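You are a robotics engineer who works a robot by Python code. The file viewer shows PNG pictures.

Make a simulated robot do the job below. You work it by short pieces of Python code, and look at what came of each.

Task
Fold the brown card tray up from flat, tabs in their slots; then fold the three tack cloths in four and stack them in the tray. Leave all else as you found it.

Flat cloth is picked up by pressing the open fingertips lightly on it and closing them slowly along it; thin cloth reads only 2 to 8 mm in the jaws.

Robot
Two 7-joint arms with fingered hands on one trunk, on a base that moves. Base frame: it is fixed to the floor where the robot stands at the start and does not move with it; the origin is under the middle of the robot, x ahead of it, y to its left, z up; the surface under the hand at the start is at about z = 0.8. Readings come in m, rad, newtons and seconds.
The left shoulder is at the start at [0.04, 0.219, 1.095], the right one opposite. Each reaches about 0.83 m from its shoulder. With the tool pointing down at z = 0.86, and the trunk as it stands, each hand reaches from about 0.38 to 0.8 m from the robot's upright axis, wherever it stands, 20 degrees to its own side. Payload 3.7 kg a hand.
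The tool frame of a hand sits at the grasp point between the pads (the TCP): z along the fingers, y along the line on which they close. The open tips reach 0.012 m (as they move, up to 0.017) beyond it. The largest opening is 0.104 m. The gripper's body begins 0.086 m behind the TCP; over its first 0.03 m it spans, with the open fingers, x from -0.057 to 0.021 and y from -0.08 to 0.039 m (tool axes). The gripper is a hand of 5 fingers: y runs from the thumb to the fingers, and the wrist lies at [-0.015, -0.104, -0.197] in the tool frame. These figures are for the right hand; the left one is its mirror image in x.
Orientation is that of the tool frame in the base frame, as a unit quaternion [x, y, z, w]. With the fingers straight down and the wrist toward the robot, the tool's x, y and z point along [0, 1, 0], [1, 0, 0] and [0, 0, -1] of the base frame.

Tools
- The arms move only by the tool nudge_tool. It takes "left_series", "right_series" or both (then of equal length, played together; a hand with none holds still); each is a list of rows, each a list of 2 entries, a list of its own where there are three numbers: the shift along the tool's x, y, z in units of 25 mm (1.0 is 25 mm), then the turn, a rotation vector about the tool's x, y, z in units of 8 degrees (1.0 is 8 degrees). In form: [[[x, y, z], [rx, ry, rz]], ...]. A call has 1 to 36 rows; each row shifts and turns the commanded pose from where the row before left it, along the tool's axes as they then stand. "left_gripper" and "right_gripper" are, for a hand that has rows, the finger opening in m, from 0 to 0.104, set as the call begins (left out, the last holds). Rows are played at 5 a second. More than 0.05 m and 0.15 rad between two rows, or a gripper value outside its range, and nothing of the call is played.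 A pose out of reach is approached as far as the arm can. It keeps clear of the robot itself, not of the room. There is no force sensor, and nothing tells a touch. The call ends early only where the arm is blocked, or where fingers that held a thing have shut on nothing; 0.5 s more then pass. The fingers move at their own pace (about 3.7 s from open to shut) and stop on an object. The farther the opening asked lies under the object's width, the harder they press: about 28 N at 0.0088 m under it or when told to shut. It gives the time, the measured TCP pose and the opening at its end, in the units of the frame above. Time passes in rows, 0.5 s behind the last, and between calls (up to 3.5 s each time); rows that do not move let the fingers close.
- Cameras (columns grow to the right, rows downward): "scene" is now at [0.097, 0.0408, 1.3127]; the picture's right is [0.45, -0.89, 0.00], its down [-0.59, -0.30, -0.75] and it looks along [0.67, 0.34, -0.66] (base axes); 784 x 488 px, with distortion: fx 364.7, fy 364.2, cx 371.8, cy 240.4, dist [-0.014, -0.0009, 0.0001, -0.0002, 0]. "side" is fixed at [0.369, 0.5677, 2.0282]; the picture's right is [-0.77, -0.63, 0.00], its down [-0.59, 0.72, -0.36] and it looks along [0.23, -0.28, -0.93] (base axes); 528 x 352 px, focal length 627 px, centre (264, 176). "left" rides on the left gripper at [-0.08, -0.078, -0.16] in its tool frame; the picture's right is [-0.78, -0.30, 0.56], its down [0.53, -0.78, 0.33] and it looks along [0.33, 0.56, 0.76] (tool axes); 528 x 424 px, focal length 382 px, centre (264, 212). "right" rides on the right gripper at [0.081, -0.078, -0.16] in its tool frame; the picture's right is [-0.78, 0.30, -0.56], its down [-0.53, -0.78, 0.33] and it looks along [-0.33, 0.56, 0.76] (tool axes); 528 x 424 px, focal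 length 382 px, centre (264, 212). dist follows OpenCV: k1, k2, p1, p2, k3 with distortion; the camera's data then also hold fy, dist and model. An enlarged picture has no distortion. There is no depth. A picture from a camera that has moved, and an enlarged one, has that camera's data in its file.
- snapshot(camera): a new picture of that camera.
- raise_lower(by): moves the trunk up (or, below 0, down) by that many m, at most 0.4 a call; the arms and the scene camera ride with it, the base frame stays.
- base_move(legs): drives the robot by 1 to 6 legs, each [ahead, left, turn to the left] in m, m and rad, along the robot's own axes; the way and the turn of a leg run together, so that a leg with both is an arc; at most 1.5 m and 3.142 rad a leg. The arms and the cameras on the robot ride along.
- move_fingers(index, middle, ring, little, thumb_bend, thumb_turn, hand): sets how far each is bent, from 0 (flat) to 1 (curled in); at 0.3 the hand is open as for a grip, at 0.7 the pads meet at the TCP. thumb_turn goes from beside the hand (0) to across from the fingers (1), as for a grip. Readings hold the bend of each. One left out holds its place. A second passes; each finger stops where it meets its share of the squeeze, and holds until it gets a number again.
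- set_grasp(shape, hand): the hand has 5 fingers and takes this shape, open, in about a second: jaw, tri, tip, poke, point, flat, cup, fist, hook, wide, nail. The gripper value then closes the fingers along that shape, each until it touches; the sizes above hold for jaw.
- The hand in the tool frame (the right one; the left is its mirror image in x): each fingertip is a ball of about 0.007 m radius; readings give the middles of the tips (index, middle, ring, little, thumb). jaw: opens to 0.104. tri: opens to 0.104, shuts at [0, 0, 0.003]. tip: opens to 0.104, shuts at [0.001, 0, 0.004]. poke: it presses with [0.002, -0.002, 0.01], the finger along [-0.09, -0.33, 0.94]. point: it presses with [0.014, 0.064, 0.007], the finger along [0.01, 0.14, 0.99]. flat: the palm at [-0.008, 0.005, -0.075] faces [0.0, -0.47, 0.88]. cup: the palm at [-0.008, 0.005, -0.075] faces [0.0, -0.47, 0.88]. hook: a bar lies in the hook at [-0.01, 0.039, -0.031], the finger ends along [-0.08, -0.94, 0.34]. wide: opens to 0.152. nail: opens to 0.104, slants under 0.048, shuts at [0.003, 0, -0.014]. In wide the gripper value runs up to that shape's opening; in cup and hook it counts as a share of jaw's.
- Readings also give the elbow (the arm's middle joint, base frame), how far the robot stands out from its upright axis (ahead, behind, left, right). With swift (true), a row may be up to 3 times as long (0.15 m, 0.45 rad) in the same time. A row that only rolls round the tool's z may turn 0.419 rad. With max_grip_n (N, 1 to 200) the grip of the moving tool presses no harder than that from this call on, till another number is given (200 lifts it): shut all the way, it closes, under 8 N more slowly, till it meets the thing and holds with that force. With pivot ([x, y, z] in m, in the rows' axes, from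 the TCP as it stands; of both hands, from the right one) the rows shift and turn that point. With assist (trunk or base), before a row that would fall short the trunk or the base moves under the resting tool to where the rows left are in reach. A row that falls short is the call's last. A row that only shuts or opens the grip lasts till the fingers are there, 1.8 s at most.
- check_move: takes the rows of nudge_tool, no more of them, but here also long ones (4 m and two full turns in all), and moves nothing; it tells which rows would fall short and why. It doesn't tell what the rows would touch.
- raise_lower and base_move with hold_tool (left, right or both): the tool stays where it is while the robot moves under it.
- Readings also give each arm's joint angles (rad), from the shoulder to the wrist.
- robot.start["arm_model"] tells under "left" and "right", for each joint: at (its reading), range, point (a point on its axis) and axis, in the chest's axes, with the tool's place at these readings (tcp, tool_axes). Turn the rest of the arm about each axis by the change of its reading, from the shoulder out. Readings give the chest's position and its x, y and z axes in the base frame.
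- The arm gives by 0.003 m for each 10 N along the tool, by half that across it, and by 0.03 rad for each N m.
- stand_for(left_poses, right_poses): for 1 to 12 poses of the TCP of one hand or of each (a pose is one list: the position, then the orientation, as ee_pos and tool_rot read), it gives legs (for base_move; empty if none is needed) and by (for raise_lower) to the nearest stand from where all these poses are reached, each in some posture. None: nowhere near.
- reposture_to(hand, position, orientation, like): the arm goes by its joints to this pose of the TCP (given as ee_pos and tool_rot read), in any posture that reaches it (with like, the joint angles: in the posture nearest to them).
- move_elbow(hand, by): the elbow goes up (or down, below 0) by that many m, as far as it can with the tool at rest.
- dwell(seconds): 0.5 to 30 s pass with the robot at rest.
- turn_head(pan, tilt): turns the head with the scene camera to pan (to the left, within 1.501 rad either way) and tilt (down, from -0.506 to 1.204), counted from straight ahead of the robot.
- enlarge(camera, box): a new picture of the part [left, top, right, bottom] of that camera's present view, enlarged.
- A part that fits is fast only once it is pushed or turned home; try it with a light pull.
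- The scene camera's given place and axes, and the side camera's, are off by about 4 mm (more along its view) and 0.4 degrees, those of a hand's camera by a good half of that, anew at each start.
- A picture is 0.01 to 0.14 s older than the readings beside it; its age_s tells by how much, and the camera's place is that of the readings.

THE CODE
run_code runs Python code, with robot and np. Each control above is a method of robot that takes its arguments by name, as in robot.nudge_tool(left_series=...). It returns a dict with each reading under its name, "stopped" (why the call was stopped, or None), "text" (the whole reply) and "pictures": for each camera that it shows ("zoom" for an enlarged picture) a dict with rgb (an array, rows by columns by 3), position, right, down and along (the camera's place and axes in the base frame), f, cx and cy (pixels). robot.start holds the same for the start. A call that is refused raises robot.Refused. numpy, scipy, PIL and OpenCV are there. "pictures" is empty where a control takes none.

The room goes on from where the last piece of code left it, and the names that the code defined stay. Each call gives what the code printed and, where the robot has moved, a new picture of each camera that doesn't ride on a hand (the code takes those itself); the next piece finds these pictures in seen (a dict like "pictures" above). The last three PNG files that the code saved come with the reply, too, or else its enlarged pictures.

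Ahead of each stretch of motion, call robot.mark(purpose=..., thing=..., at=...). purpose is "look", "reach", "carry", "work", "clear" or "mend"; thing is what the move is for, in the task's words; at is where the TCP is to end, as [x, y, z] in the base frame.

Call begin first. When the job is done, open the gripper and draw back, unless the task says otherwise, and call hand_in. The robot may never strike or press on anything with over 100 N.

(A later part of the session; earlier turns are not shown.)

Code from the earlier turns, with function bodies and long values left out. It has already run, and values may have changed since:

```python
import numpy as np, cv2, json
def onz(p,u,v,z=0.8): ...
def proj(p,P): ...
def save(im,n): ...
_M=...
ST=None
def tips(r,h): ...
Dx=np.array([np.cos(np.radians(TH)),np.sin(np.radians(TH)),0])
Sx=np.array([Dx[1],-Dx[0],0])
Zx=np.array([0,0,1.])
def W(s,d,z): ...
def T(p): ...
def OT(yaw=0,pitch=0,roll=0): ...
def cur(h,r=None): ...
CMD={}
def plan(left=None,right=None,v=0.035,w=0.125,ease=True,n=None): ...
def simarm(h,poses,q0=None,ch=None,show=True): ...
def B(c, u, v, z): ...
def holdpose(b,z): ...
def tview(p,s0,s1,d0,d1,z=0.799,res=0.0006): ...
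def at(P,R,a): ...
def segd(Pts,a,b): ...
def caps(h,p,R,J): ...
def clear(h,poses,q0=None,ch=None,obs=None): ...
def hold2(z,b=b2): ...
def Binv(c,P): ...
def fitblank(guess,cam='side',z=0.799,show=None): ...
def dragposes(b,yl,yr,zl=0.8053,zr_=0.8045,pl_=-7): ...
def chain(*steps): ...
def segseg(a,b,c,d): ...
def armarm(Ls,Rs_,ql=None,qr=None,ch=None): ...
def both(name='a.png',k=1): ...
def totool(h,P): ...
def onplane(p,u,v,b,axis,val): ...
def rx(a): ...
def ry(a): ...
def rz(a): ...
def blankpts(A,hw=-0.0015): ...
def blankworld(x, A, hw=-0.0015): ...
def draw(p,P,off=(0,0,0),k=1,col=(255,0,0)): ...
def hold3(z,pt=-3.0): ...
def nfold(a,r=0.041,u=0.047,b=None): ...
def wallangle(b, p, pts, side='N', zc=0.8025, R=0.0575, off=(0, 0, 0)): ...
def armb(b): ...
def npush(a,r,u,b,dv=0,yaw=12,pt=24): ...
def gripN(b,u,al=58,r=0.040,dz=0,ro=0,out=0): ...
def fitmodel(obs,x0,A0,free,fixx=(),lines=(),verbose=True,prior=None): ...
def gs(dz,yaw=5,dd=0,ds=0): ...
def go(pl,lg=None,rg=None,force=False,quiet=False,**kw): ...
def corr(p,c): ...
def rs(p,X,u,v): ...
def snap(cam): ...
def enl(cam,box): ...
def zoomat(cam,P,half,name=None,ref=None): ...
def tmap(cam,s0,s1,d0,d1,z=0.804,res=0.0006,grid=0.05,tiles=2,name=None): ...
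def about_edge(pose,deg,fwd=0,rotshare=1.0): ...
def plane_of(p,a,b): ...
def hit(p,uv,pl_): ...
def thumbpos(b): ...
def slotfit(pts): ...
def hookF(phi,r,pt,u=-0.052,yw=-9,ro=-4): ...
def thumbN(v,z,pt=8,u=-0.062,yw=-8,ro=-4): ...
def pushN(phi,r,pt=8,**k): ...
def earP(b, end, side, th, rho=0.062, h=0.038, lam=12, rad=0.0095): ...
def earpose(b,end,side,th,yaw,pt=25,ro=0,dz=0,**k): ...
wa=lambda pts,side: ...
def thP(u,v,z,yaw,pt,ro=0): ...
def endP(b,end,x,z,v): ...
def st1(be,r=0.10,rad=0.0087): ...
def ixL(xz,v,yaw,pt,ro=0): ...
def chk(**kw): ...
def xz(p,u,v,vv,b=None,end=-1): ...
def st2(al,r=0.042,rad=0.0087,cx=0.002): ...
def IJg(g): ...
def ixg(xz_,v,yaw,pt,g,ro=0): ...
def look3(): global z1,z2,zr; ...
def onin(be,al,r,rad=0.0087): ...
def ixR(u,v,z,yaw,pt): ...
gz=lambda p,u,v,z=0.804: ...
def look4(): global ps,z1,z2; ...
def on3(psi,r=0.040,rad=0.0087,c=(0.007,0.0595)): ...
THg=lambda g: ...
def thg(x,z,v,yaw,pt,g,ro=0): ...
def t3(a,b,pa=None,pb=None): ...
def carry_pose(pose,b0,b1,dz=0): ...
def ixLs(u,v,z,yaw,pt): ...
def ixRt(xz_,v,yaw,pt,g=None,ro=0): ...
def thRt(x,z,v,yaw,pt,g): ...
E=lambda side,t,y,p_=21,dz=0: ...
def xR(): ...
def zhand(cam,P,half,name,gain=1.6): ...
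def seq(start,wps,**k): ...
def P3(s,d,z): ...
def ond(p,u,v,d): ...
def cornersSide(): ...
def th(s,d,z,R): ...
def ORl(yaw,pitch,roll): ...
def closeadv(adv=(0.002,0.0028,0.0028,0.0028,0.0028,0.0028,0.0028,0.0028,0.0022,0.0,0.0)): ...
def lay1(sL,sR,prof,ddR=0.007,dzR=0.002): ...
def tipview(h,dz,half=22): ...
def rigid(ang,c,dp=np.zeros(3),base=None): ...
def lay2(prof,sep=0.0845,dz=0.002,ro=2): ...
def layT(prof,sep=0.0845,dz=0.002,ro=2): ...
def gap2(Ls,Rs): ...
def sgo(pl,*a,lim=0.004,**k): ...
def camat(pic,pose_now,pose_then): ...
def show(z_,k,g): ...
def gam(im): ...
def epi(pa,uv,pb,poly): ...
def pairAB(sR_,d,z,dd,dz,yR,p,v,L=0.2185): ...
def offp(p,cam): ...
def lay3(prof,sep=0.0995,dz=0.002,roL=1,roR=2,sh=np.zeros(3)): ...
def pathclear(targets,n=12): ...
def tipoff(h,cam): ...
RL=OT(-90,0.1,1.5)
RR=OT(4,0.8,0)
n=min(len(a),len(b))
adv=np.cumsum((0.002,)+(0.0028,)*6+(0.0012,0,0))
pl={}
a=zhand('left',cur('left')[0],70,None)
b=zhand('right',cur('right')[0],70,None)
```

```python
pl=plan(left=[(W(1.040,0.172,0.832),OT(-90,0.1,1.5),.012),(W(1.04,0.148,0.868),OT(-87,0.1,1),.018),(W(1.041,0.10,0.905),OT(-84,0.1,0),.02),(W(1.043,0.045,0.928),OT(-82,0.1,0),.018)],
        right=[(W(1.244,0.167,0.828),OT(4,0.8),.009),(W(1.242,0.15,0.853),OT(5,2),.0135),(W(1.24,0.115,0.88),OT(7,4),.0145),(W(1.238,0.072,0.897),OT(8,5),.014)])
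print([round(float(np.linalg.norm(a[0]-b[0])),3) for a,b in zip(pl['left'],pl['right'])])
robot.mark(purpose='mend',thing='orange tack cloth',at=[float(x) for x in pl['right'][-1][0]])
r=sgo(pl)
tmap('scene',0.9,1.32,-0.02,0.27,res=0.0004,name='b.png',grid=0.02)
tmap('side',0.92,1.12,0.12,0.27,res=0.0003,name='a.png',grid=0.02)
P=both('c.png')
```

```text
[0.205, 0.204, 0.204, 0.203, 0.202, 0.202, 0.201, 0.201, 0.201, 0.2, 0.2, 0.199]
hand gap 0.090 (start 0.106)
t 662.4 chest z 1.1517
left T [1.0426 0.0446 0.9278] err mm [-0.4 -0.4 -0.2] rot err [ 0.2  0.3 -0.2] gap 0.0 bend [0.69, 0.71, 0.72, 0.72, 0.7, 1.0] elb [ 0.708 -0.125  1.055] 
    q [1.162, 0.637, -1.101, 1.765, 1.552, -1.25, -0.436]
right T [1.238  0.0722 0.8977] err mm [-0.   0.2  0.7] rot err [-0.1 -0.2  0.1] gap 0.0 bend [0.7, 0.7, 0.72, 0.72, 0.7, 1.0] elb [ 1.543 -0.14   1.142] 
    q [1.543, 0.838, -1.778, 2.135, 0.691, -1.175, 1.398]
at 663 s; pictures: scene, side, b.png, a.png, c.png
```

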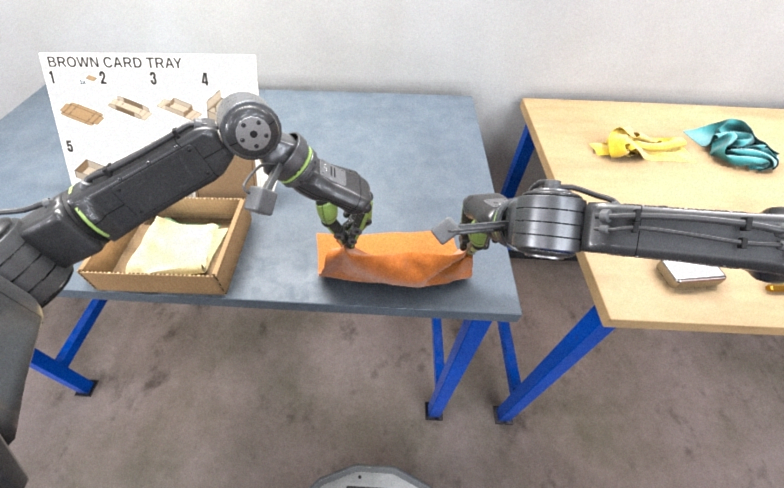

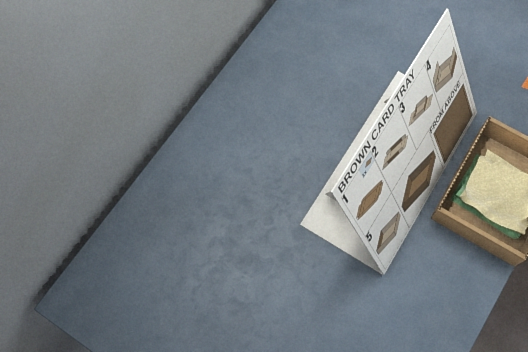

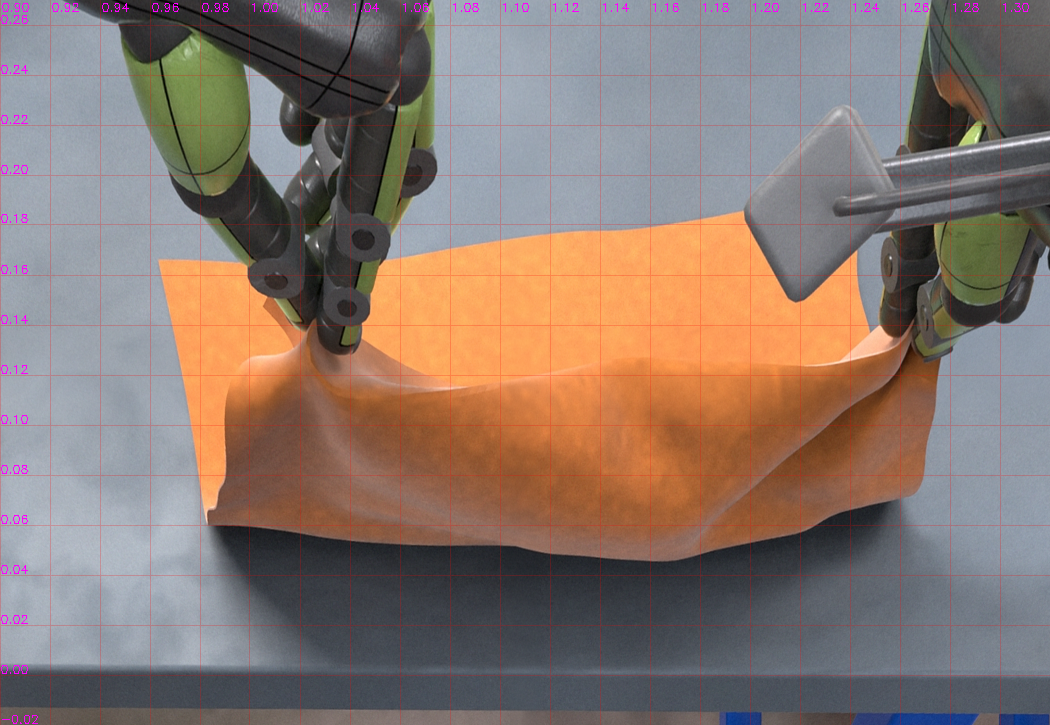

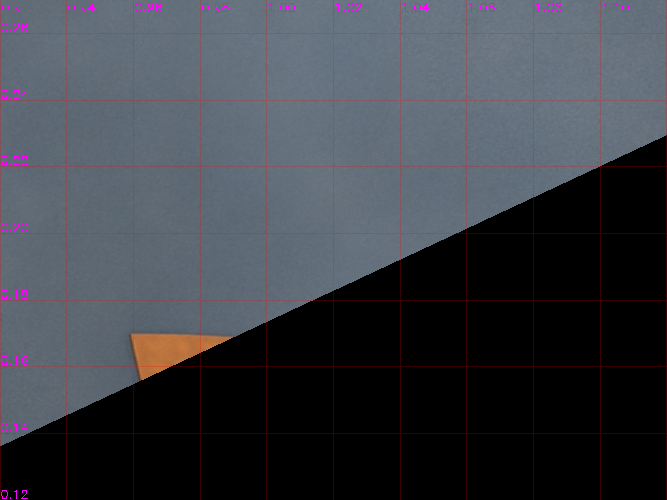

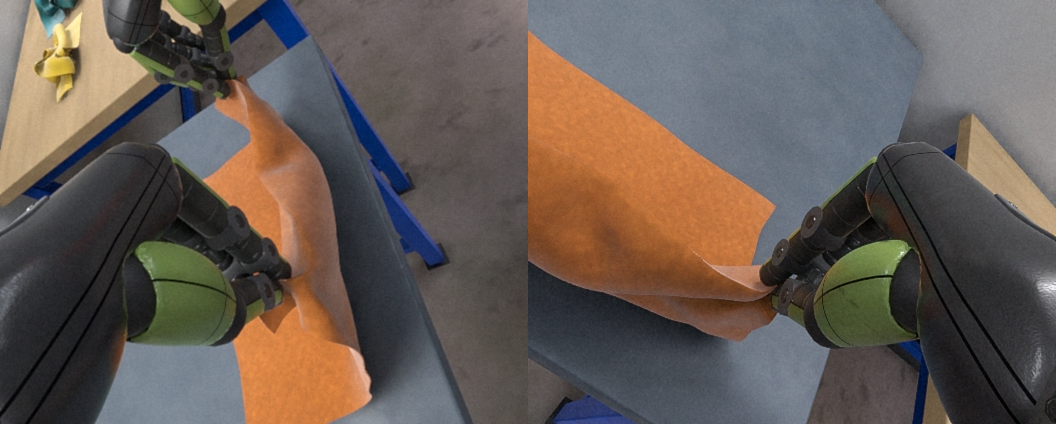

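```python
Pr=offp(P['right'],'right')
cR=T(onz(Pr,776-528,207,0.804));print(cR)
cL=np.array([0.9635,0.166]);e=(cR[:2]-cL);e/=np.linalg.norm(e);n=np.array([e[1],-e[0]]);print(np.degrees(np.arctan2(e[1],e[0])))
tl=cL+0.056*e+0.018*n;tr=cR[:2]+0.054*n-0.014*e;print(tl,tr,np.linalg.norm(tl-tr))
a=zhand('left',cur('left')[0],90,None);b=zhand('right',cur('right')[0],90,None)
save(np.hstack([show(a,1.3,1.3),show(b,1.3,1.3)]),'a.png')
```

```text
[1.2432 0.1906 0.804 ]
5.035094257599932
[1.0209 0.153 ] [1.234  0.1356] 0.21382234081278134
at 663 s; pictures: a.png
```

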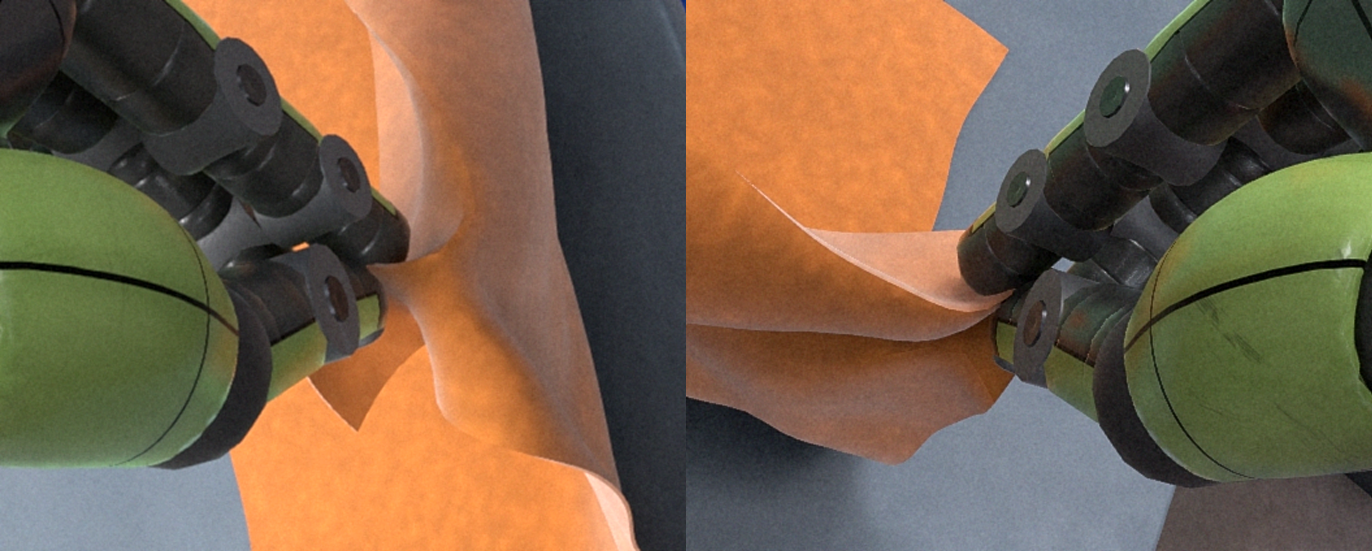

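```python
pl=plan(left=[(W(1.038,0.045,0.904),OT(-83,0.1,0),.012),(W(1.031,0.09,0.89),OT(-84,0.1,0),.016),(W(1.025,0.134,0.854),OT(-85,0.1,0),.016),(W(1.022,0.151,0.821),OT(-85,0.1,0),.01)],
        right=[(W(1.236,0.069,0.879),OT(7,5),.009),(W(1.232,0.10,0.869),OT(6,2),.011),(W(1.228,0.135,0.845),OT(5,-3),.012),(W(1.2265,0.149,0.822),OT(5,-6),.007)])
print([round(float(np.linalg.norm(a[0]-b[0])),3) for a,b in zip(pl['left'],pl['right'])])
robot.mark(purpose='mend',thing='orange tack cloth',at=[float(x) for x in pl['right'][-1][0]])
r=sgo(pl)
tmap('scene',0.9,1.32,-0.02,0.27,res=0.0004,name='b.png',grid=0.02)
P=both('c.png')
```

```text
[0.199, 0.2, 0.201, 0.202, 0.202, 0.202, 0.203, 0.203, 0.203, 0.203, 0.204, 0.204, 0.204, 0.205]
hand gap 0.091 (start 0.090)
t 665.9 chest z 1.1521
left T [1.0215 0.1509 0.8211] err mm [-0.5 -0.1  0.1] rot err [ 0.1  0.  -0.2] gap 0.0 bend [0.69, 0.71, 0.72, 0.72, 0.7, 1.0] elb [ 0.773 -0.102  1.024] 
    q [1.096, 0.405, -1.1, 1.089, 1.599, -1.211, -1.012]
right T [1.2265 0.1492 0.8227] err mm [0.  0.2 0.7] rot err [ 0.  -0.4 -0.3] gap 0.0 bend [0.7, 0.7, 0.72, 0.72, 0.7, 1.0] elb [ 1.48  -0.095  1.119] 
    q [1.466, 0.588, -1.815, 1.6, 0.935, -1.004, 1.192]
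at 666 s; pictures: scene, side, b.png, c.png
```

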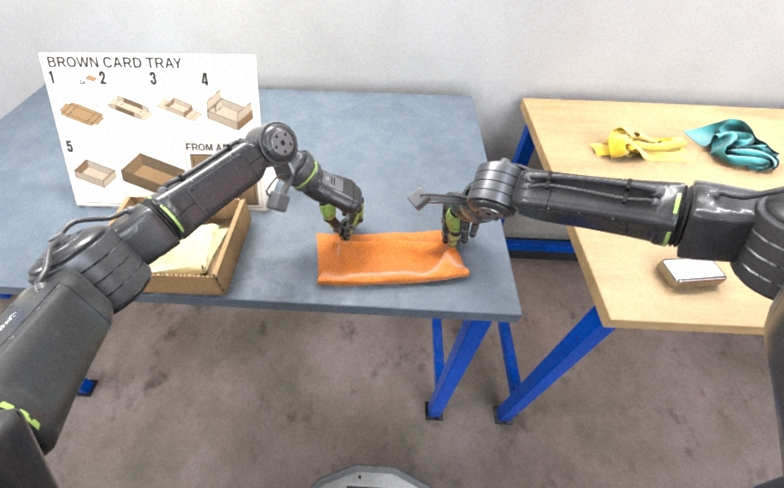

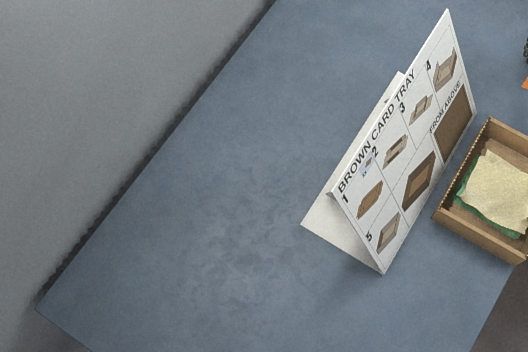

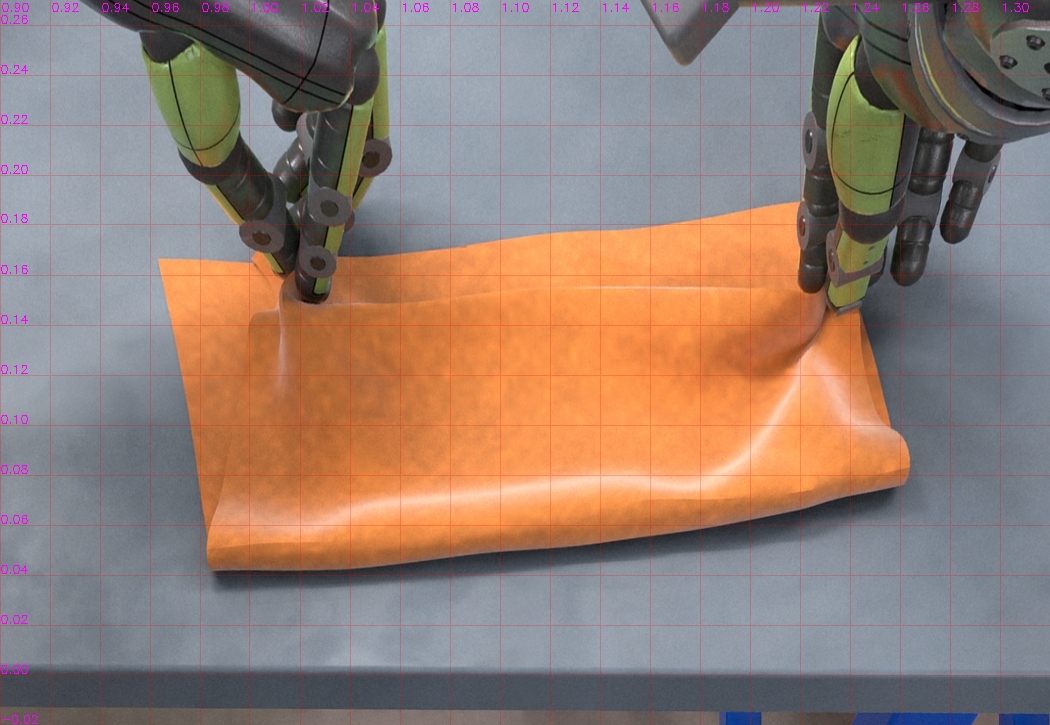

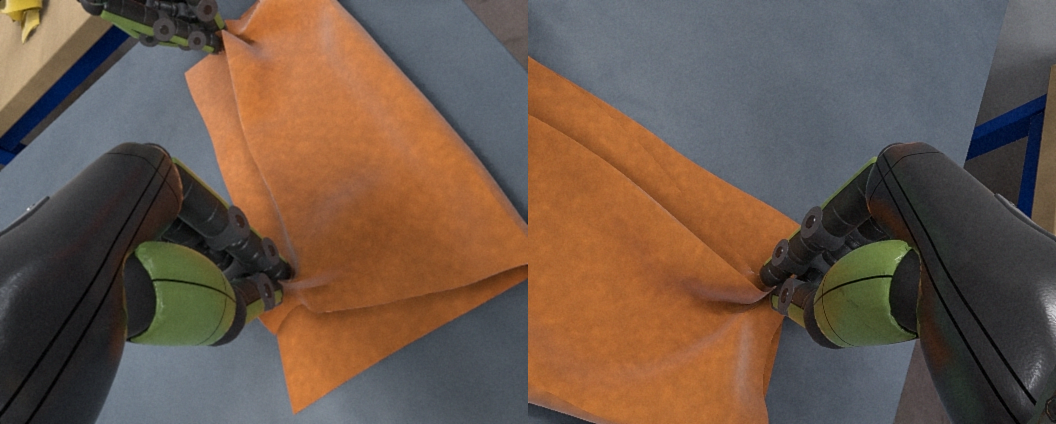

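```python
pL,RLc=CMD['left'];pR,RRc=CMD['right']
pl=chain(dict(left=[(pL-Sx*0.014,RLc)],right=[(pR+Dx*0.012,RRc)],n=7,ease=False),
 dict(left=[(W(1.006,0.149,0.845),OT(-85,0.1,0),.012),(W(1.005,0.12,0.885),OT(-87,1,0),.02),(W(1.01,0.085,0.905),OT(-88,2,0),.02)],
      right=[(W(1.227,0.163,0.847),OT(5,-5),.012),(W(1.225,0.165,0.89),OT(25,-1),.02),(W(1.205,0.16,0.92),OT(62,3),.02)]))
print(len(pl['left']))
robot.mark(purpose='clear',thing='orange tack cloth',at=[float(x) for x in pl['right'][-1][0]])
r=sgo(pl,lg=0.04,rg=0.04)
tmap('scene',0.9,1.32,-0.02,0.27,res=0.0004,name='b.png',grid=0.02)
im=tmap('right',0.94,1.30,0.01,0.23,res=0.0004,z=0.806,grid=0.02);im2=tmap('left',0.94,1.30,0.01,0.23,res=0.0004,z=0.806,grid=0.02);save(np.vstack([im,im2]),'a.png')
P=both('c.png')
```

```text
19
hand gap 0.086 (start 0.107)
t 670.0 chest z 1.1523
left T [1.0096 0.0853 0.9046] err mm [-0.4  0.3 -0.4] rot err [ 0.2 -0.3 -0.2] gap 0.0415 bend [0.55, 0.55, 0.54, 0.55, 0.55, 1.0] elb [ 0.71  -0.126  1.048] 
    q [1.134, 0.628, -1.075, 1.538, 1.67, -1.272, -0.785]
right T [1.2047 0.1593 0.9201] err mm [-0.3 -0.7  0.1] rot err [-0.1  0.   0.1] gap 0.04 bend [0.54, 0.54, 0.55, 0.55, 0.55, 1.0] elb [ 1.502 -0.107  1.14 ] 
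    q [1.525, 0.674, -1.627, 1.438, 1.815, -0.827, -0.428]
at 670 s; pictures: scene, side, b.png, a.png, c.png
```

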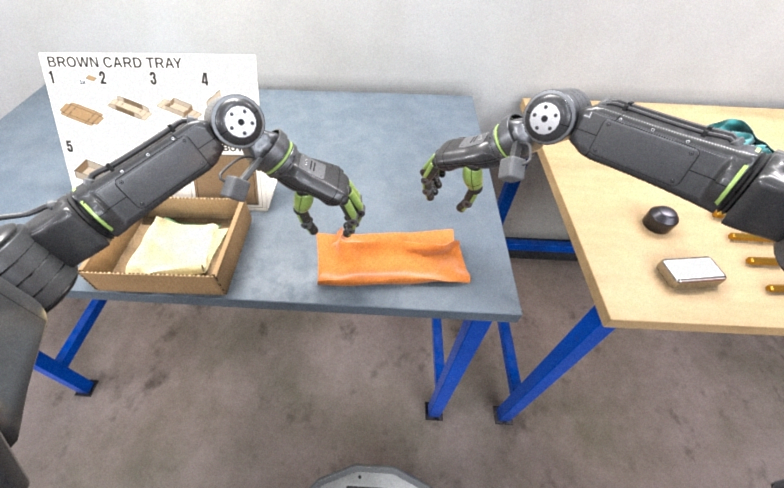

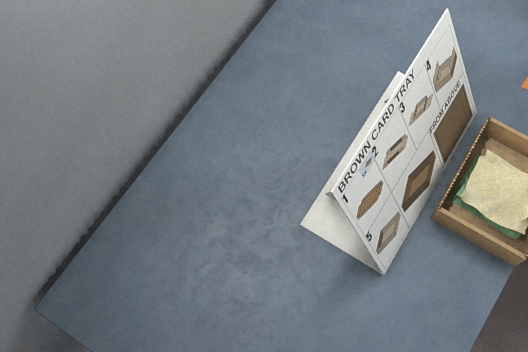

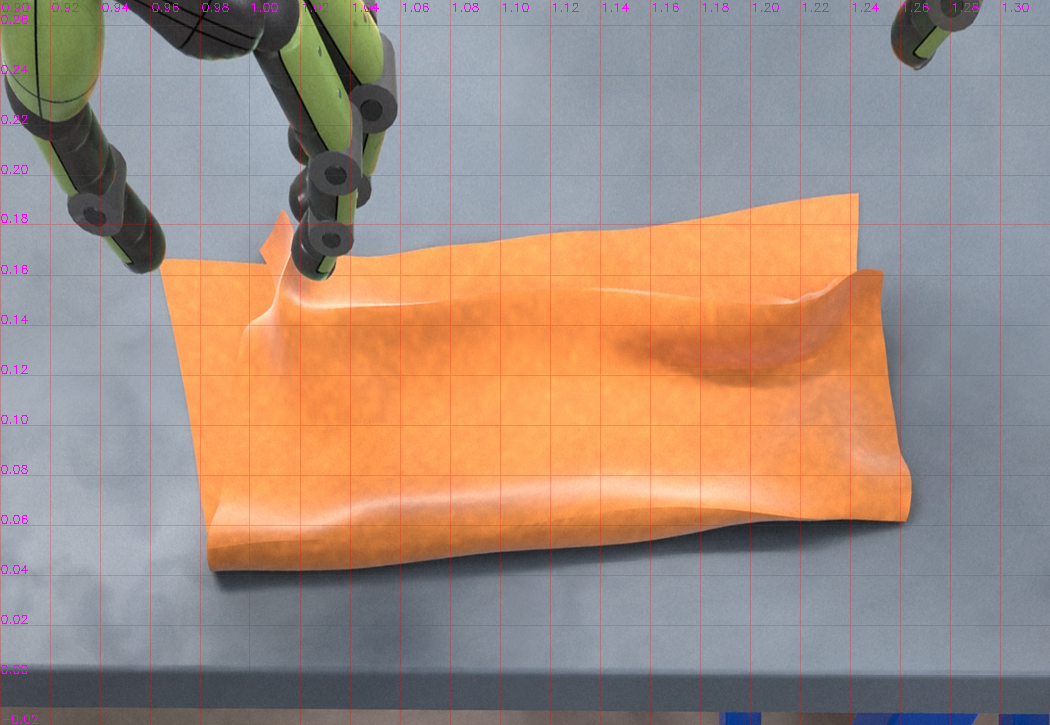

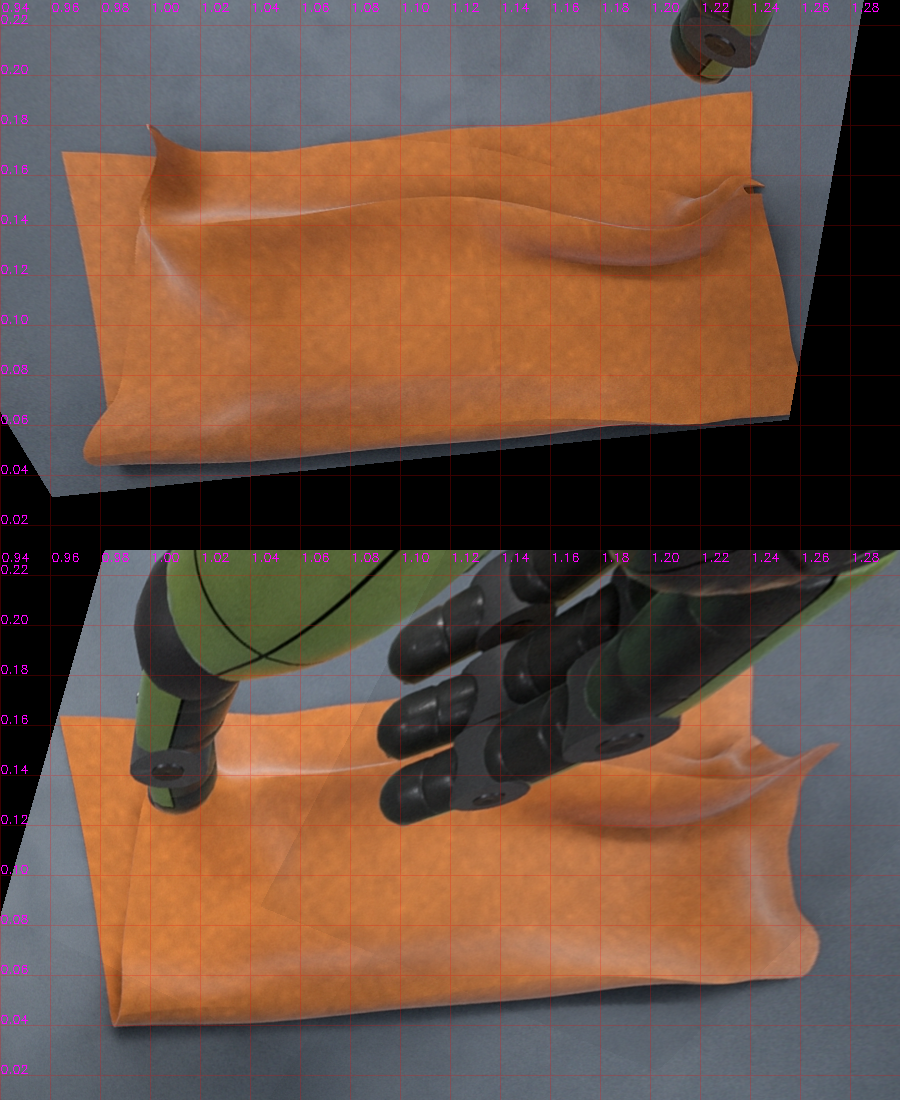

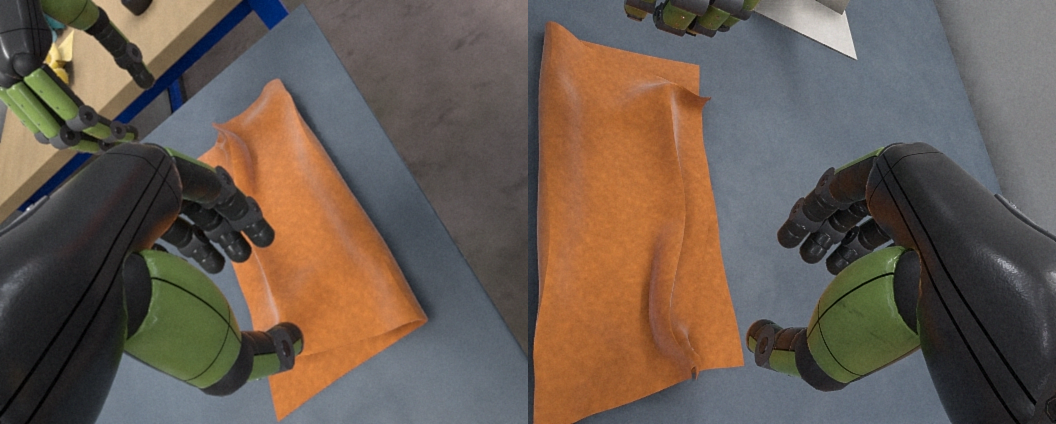

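```python
zl1=zhand('right',W(1.005,0.16,0.815),30,None);zr1=zhand('right',W(1.235,0.15,0.815),40,None)
zs1=zoomat('scene',W(1.005,0.155,0.815),14,None);zs2=zoomat('scene',W(1.23,0.145,0.815),16,None)
zl2=zhand('left',W(1.235,0.15,0.815),25,None)
save(np.hstack([show(zl1,1.3,1.3),show(zr1,1.3,1.3)]),'a.png');save(np.hstack([gam(zs1['rgb']),gam(zs2['rgb'])]),'b.png');save(show(zl2,1.5,1.3),'c.png')
```

```text
at 670 s; pictures: a.png, b.png, c.png
```

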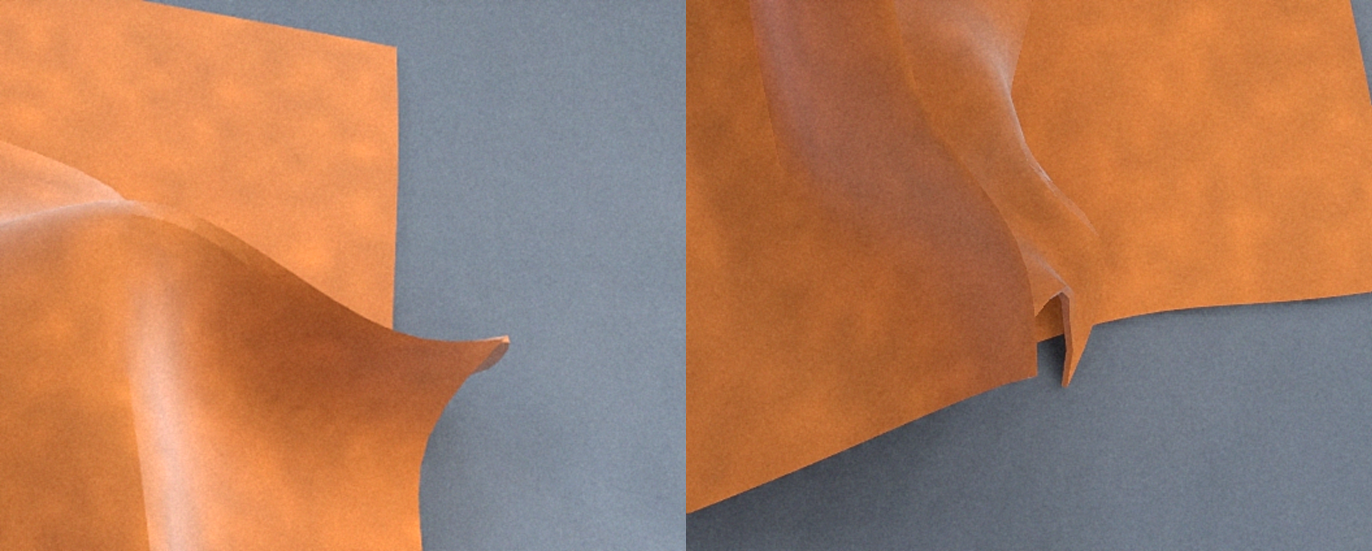

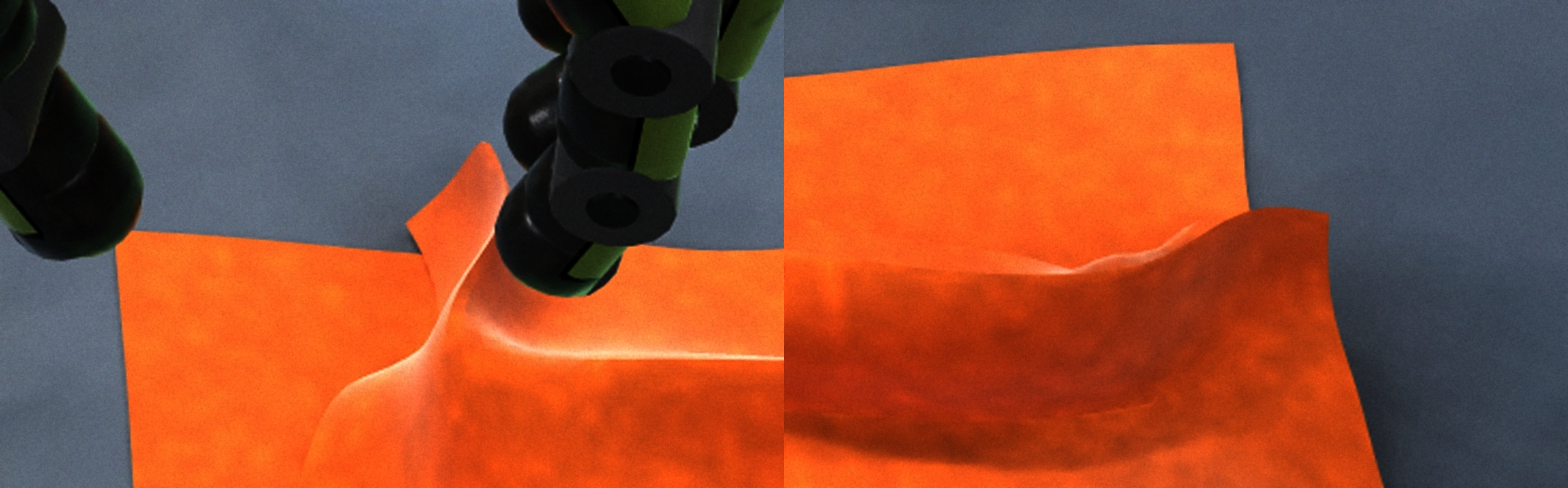

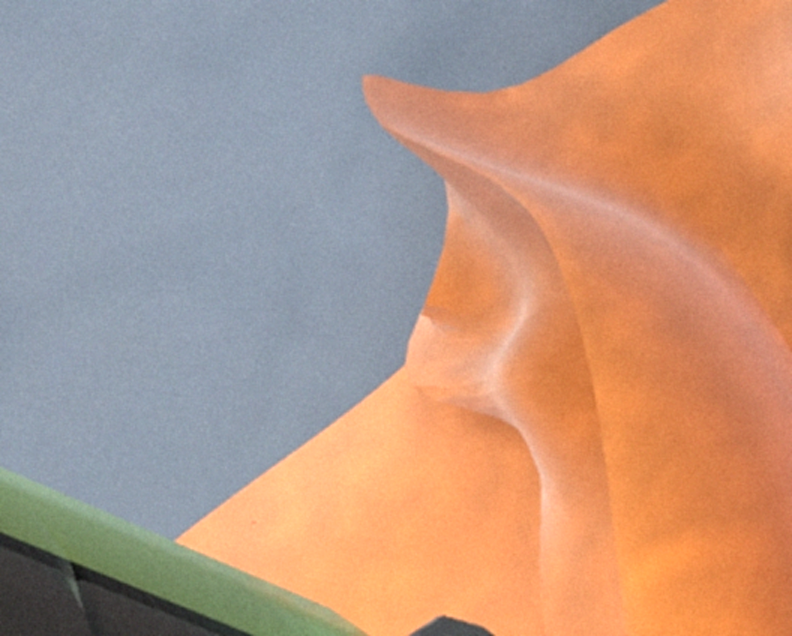

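```python
RL=OT(-83,0.6,1);RR=OT(97,0.9,2)
pl=plan(left=[(W(1.09,0.066,0.882),OT(-85,1,0),.025),(W(1.121,0.061,0.842),RL,.02),(W(1.121,0.061,0.81),RL,.008)],
        right=[(W(1.135,0.157,0.882),OT(92,1,2),.025),(W(1.106,0.154,0.844),RR,.02),(W(1.106,0.154,0.8108),RR,.008)])
print(len(pl['left']),gap2(pl['left'],pl['right']),chk(**pl));_=clear('left',pl['left']);_=clear('right',pl['right'])
robot.mark(purpose='reach',thing='orange tack cloth',at=[float(x) for x in pl['right'][-1][0]])
r=sgo(pl,lg=0.042,rg=0.042)
tmap('scene',0.9,1.32,-0.02,0.27,res=0.0004,name='b.png',grid=0.02)
a=tmap('right',1.0,1.2,0.08,0.22,res=0.0003,z=0.805,grid=0.02);b=tmap('left',1.0,1.2,0.02,0.16,res=0.0003,z=0.805,grid=0.02);n=min(len(a),len(b));save(np.clip(np.hstack([a[:n],b[:n]])*1.4,0,255).astype('uint8'),'a.png')
P=both('c.png')
```

```text
12 0.011334748711856371 every row is in reach
left board clearance {'upper': 0.325, 'fore': 0.22, 'wrist': 0.212, 'palm': 0.209, 'fing': 0.227, 'cam': 0.266} lowest elbow 1.00 max err 0.0001 limit margin 0.74
right board clearance {'upper': 0.572, 'fore': 0.345, 'wrist': 0.309, 'palm': 0.227, 'fing': 0.195, 'cam': 0.366} lowest elbow 1.07 max err 0.0001 limit margin 0.56
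hand gap 0.011 (start 0.086)
t 672.9 chest z 1.1526
left T [1.1206 0.0608 0.8135] err mm [-0.4 -0.2  3.5] rot err [-0.1 -0.2  0.1] gap 0.0437 bend [0.54, 0.54, 0.54, 0.54, 0.53, 1.0] elb [ 0.774 -0.113  1.003] 
    q [1.023, 0.403, -1.239, 1.524, 1.349, -1.031, -0.511]
right T [1.1055 0.1541 0.8145] err mm [-0.5  0.1  3.7] rot err [ 0.2 -0.4  0. ] gap 0.0426 bend [0.54, 0.54, 0.54, 0.54, 0.53, 1.0] elb [ 1.353 -0.064  1.066] 
    q [1.285, 0.169, -1.471, 0.744, 1.993, -1.171, -1.288]
at 673 s; pictures: scene, side, b.png, a.png, c.png
```

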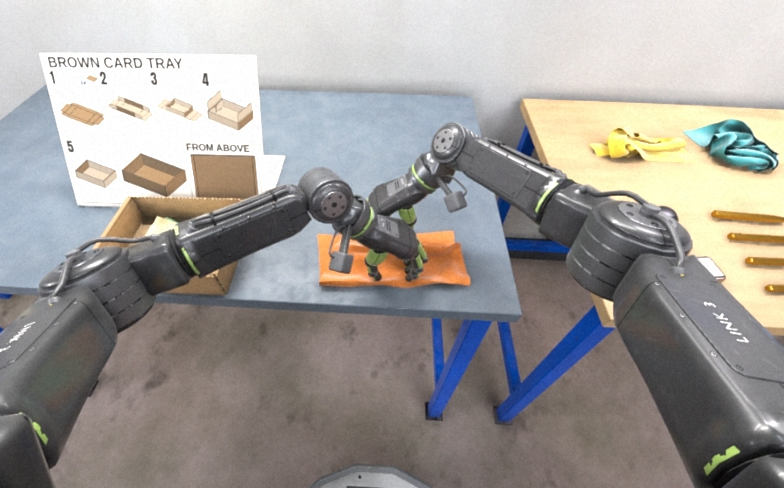

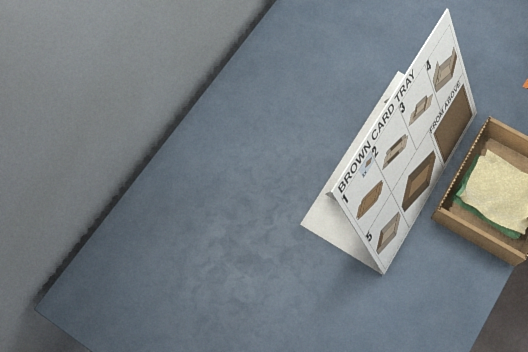

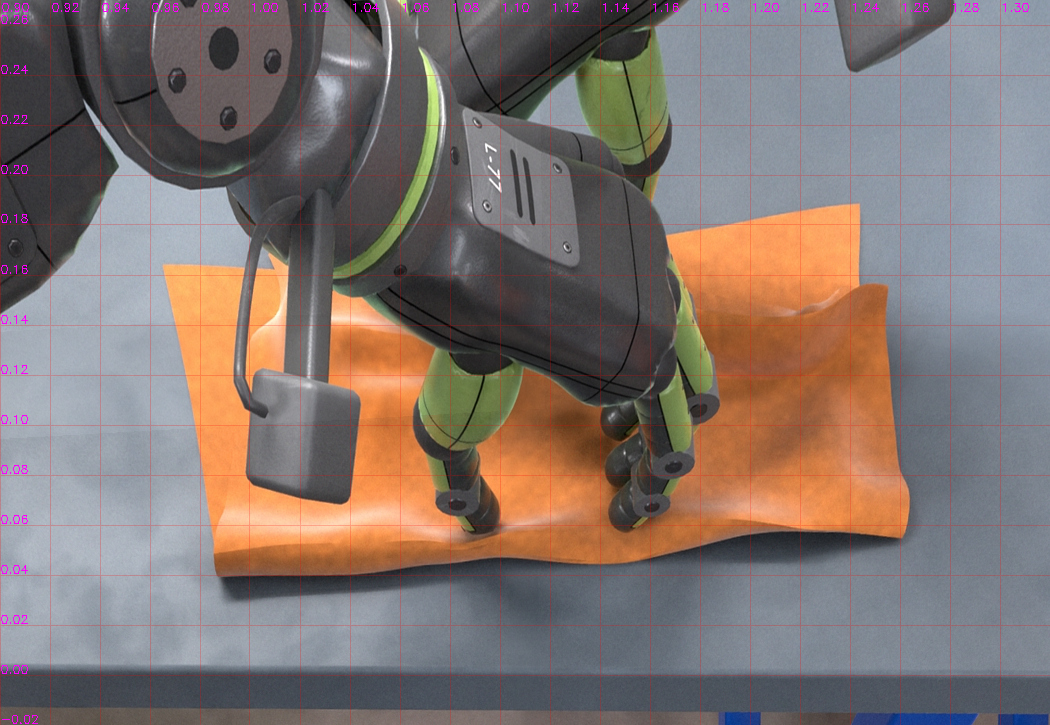

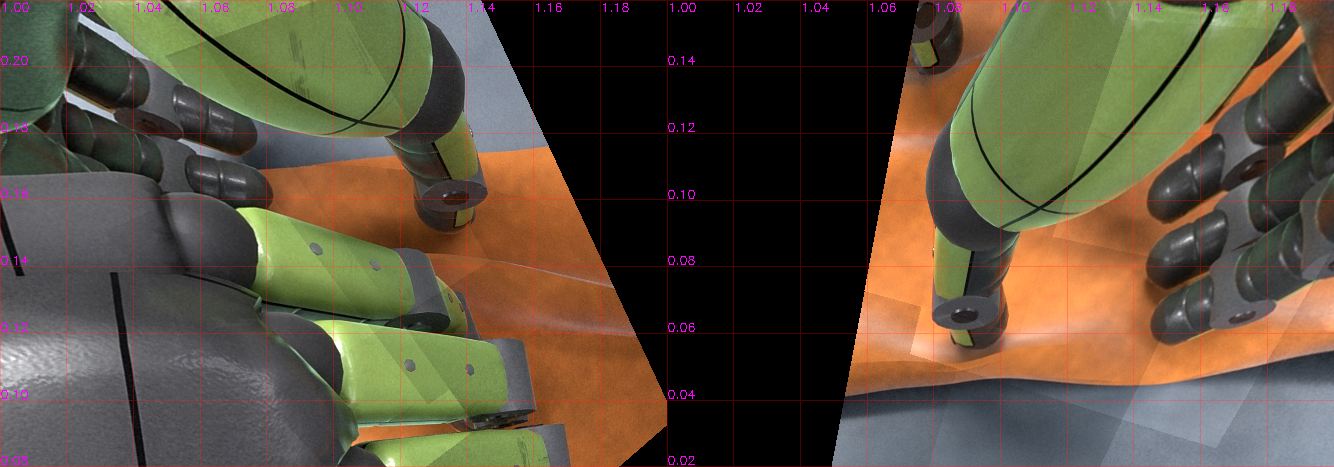

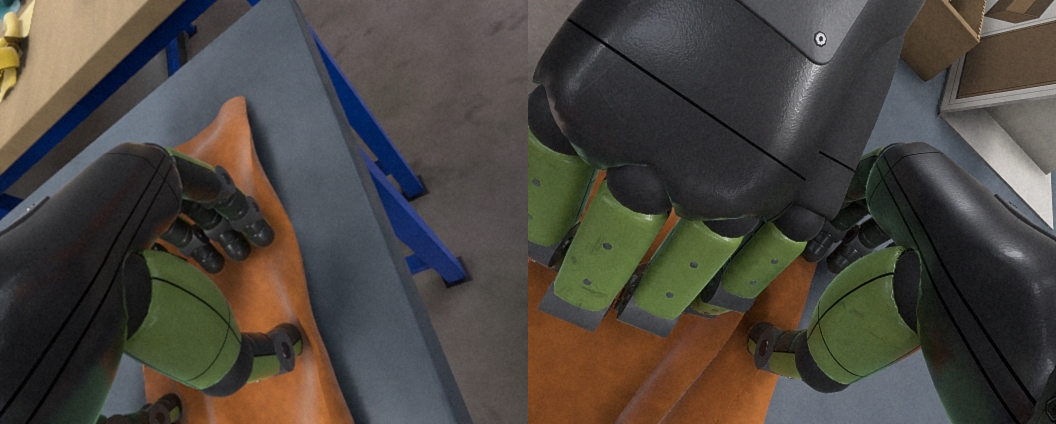

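```python
z=enl('right',[170,220,330,400]);im=z['rgb'].astype(float);g=im[...,0];g=cv2.GaussianBlur(g,(0,0),1.2);g=g-cv2.GaussianBlur(g,(0,0),25);save(np.hstack([show(z,1.6,1.7),cv2.cvtColor(cv2.resize(np.clip(128+g*9,0,255).astype('uint8'),None,fx=1.6,fy=1.6),cv2.COLOR_GRAY2RGB)]),'a.png')
```

```text
at 673 s; pictures: a.png
```

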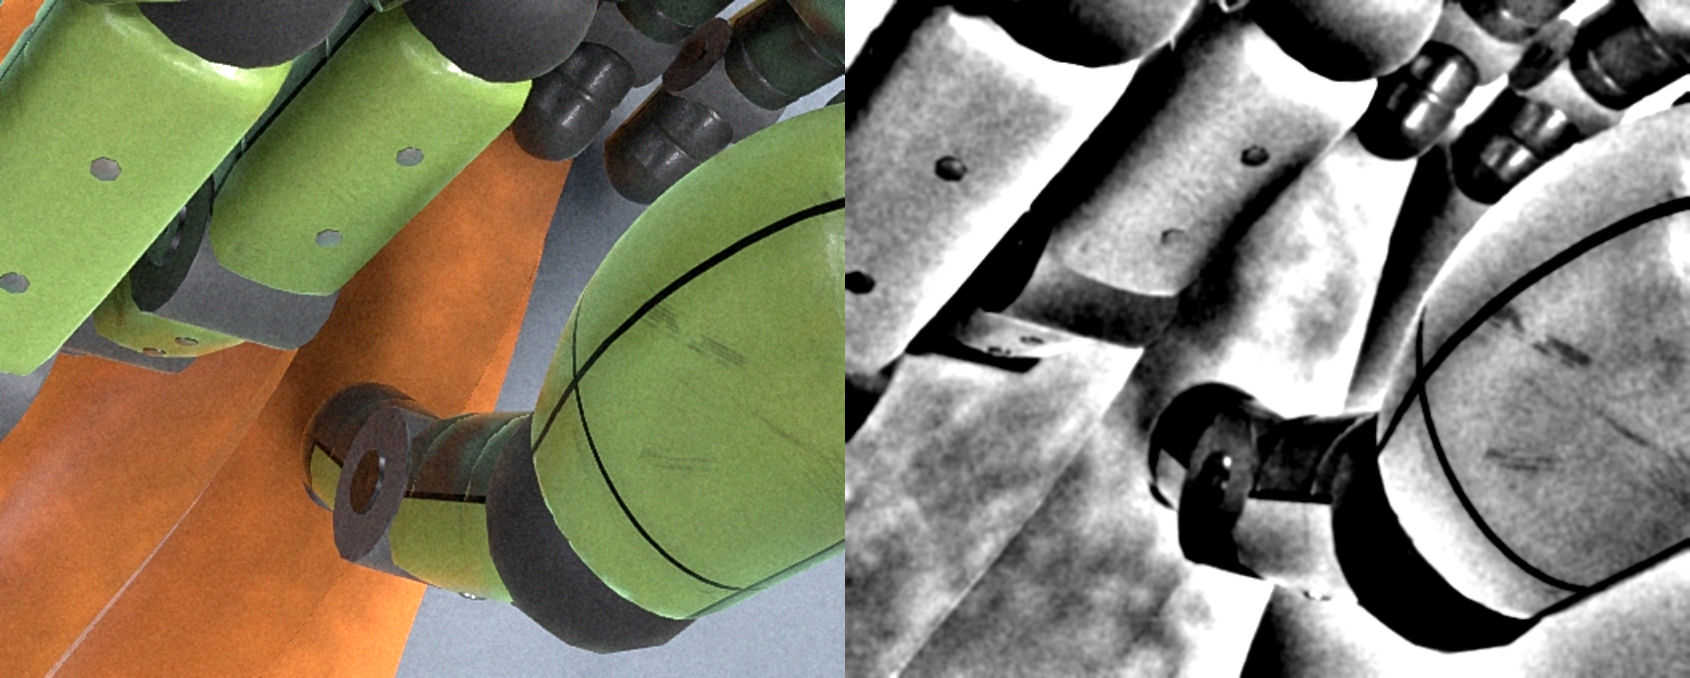

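```python
robot.mark(purpose='work',thing='orange tack cloth',at=[float(x) for x in CMD['right'][0]])
r=go({h:[CMD[h]]*9 for h in ('left','right')},lg=0,rg=0)
tmap('scene',0.9,1.32,-0.02,0.27,res=0.0004,name='b.png',grid=0.02)
P=both('c.png')
a=zhand('left',cur('left')[0],60,None);b=zhand('right',cur('right')[0],60,None)
save(np.hstack([show(a,1,1.5),show(b,1,1.7)]),'a.png')
```

```text
t 676.8 chest z 1.1525
left T [1.121  0.0618 0.8143] err mm [0.  0.8 4.3] rot err [-0.3 -0.3  0.1] gap 0.0 bend [0.7, 0.7, 0.71, 0.72, 0.69, 1.0] elb [ 0.774 -0.113  1.003] 
    q [1.023, 0.405, -1.237, 1.524, 1.351, -1.03, -0.515]
right T [1.1056 0.1543 0.815 ] err mm [-0.4  0.3  4.2] rot err [ 0.3 -0.3  0. ] gap 0.0 bend [0.7, 0.71, 0.72, 0.72, 0.68, 1.0] elb [ 1.353 -0.064  1.066] 
    q [1.285, 0.169, -1.47, 0.742, 1.995, -1.173, -1.29]
at 677 s; pictures: scene, side, b.png, c.png, a.png
```

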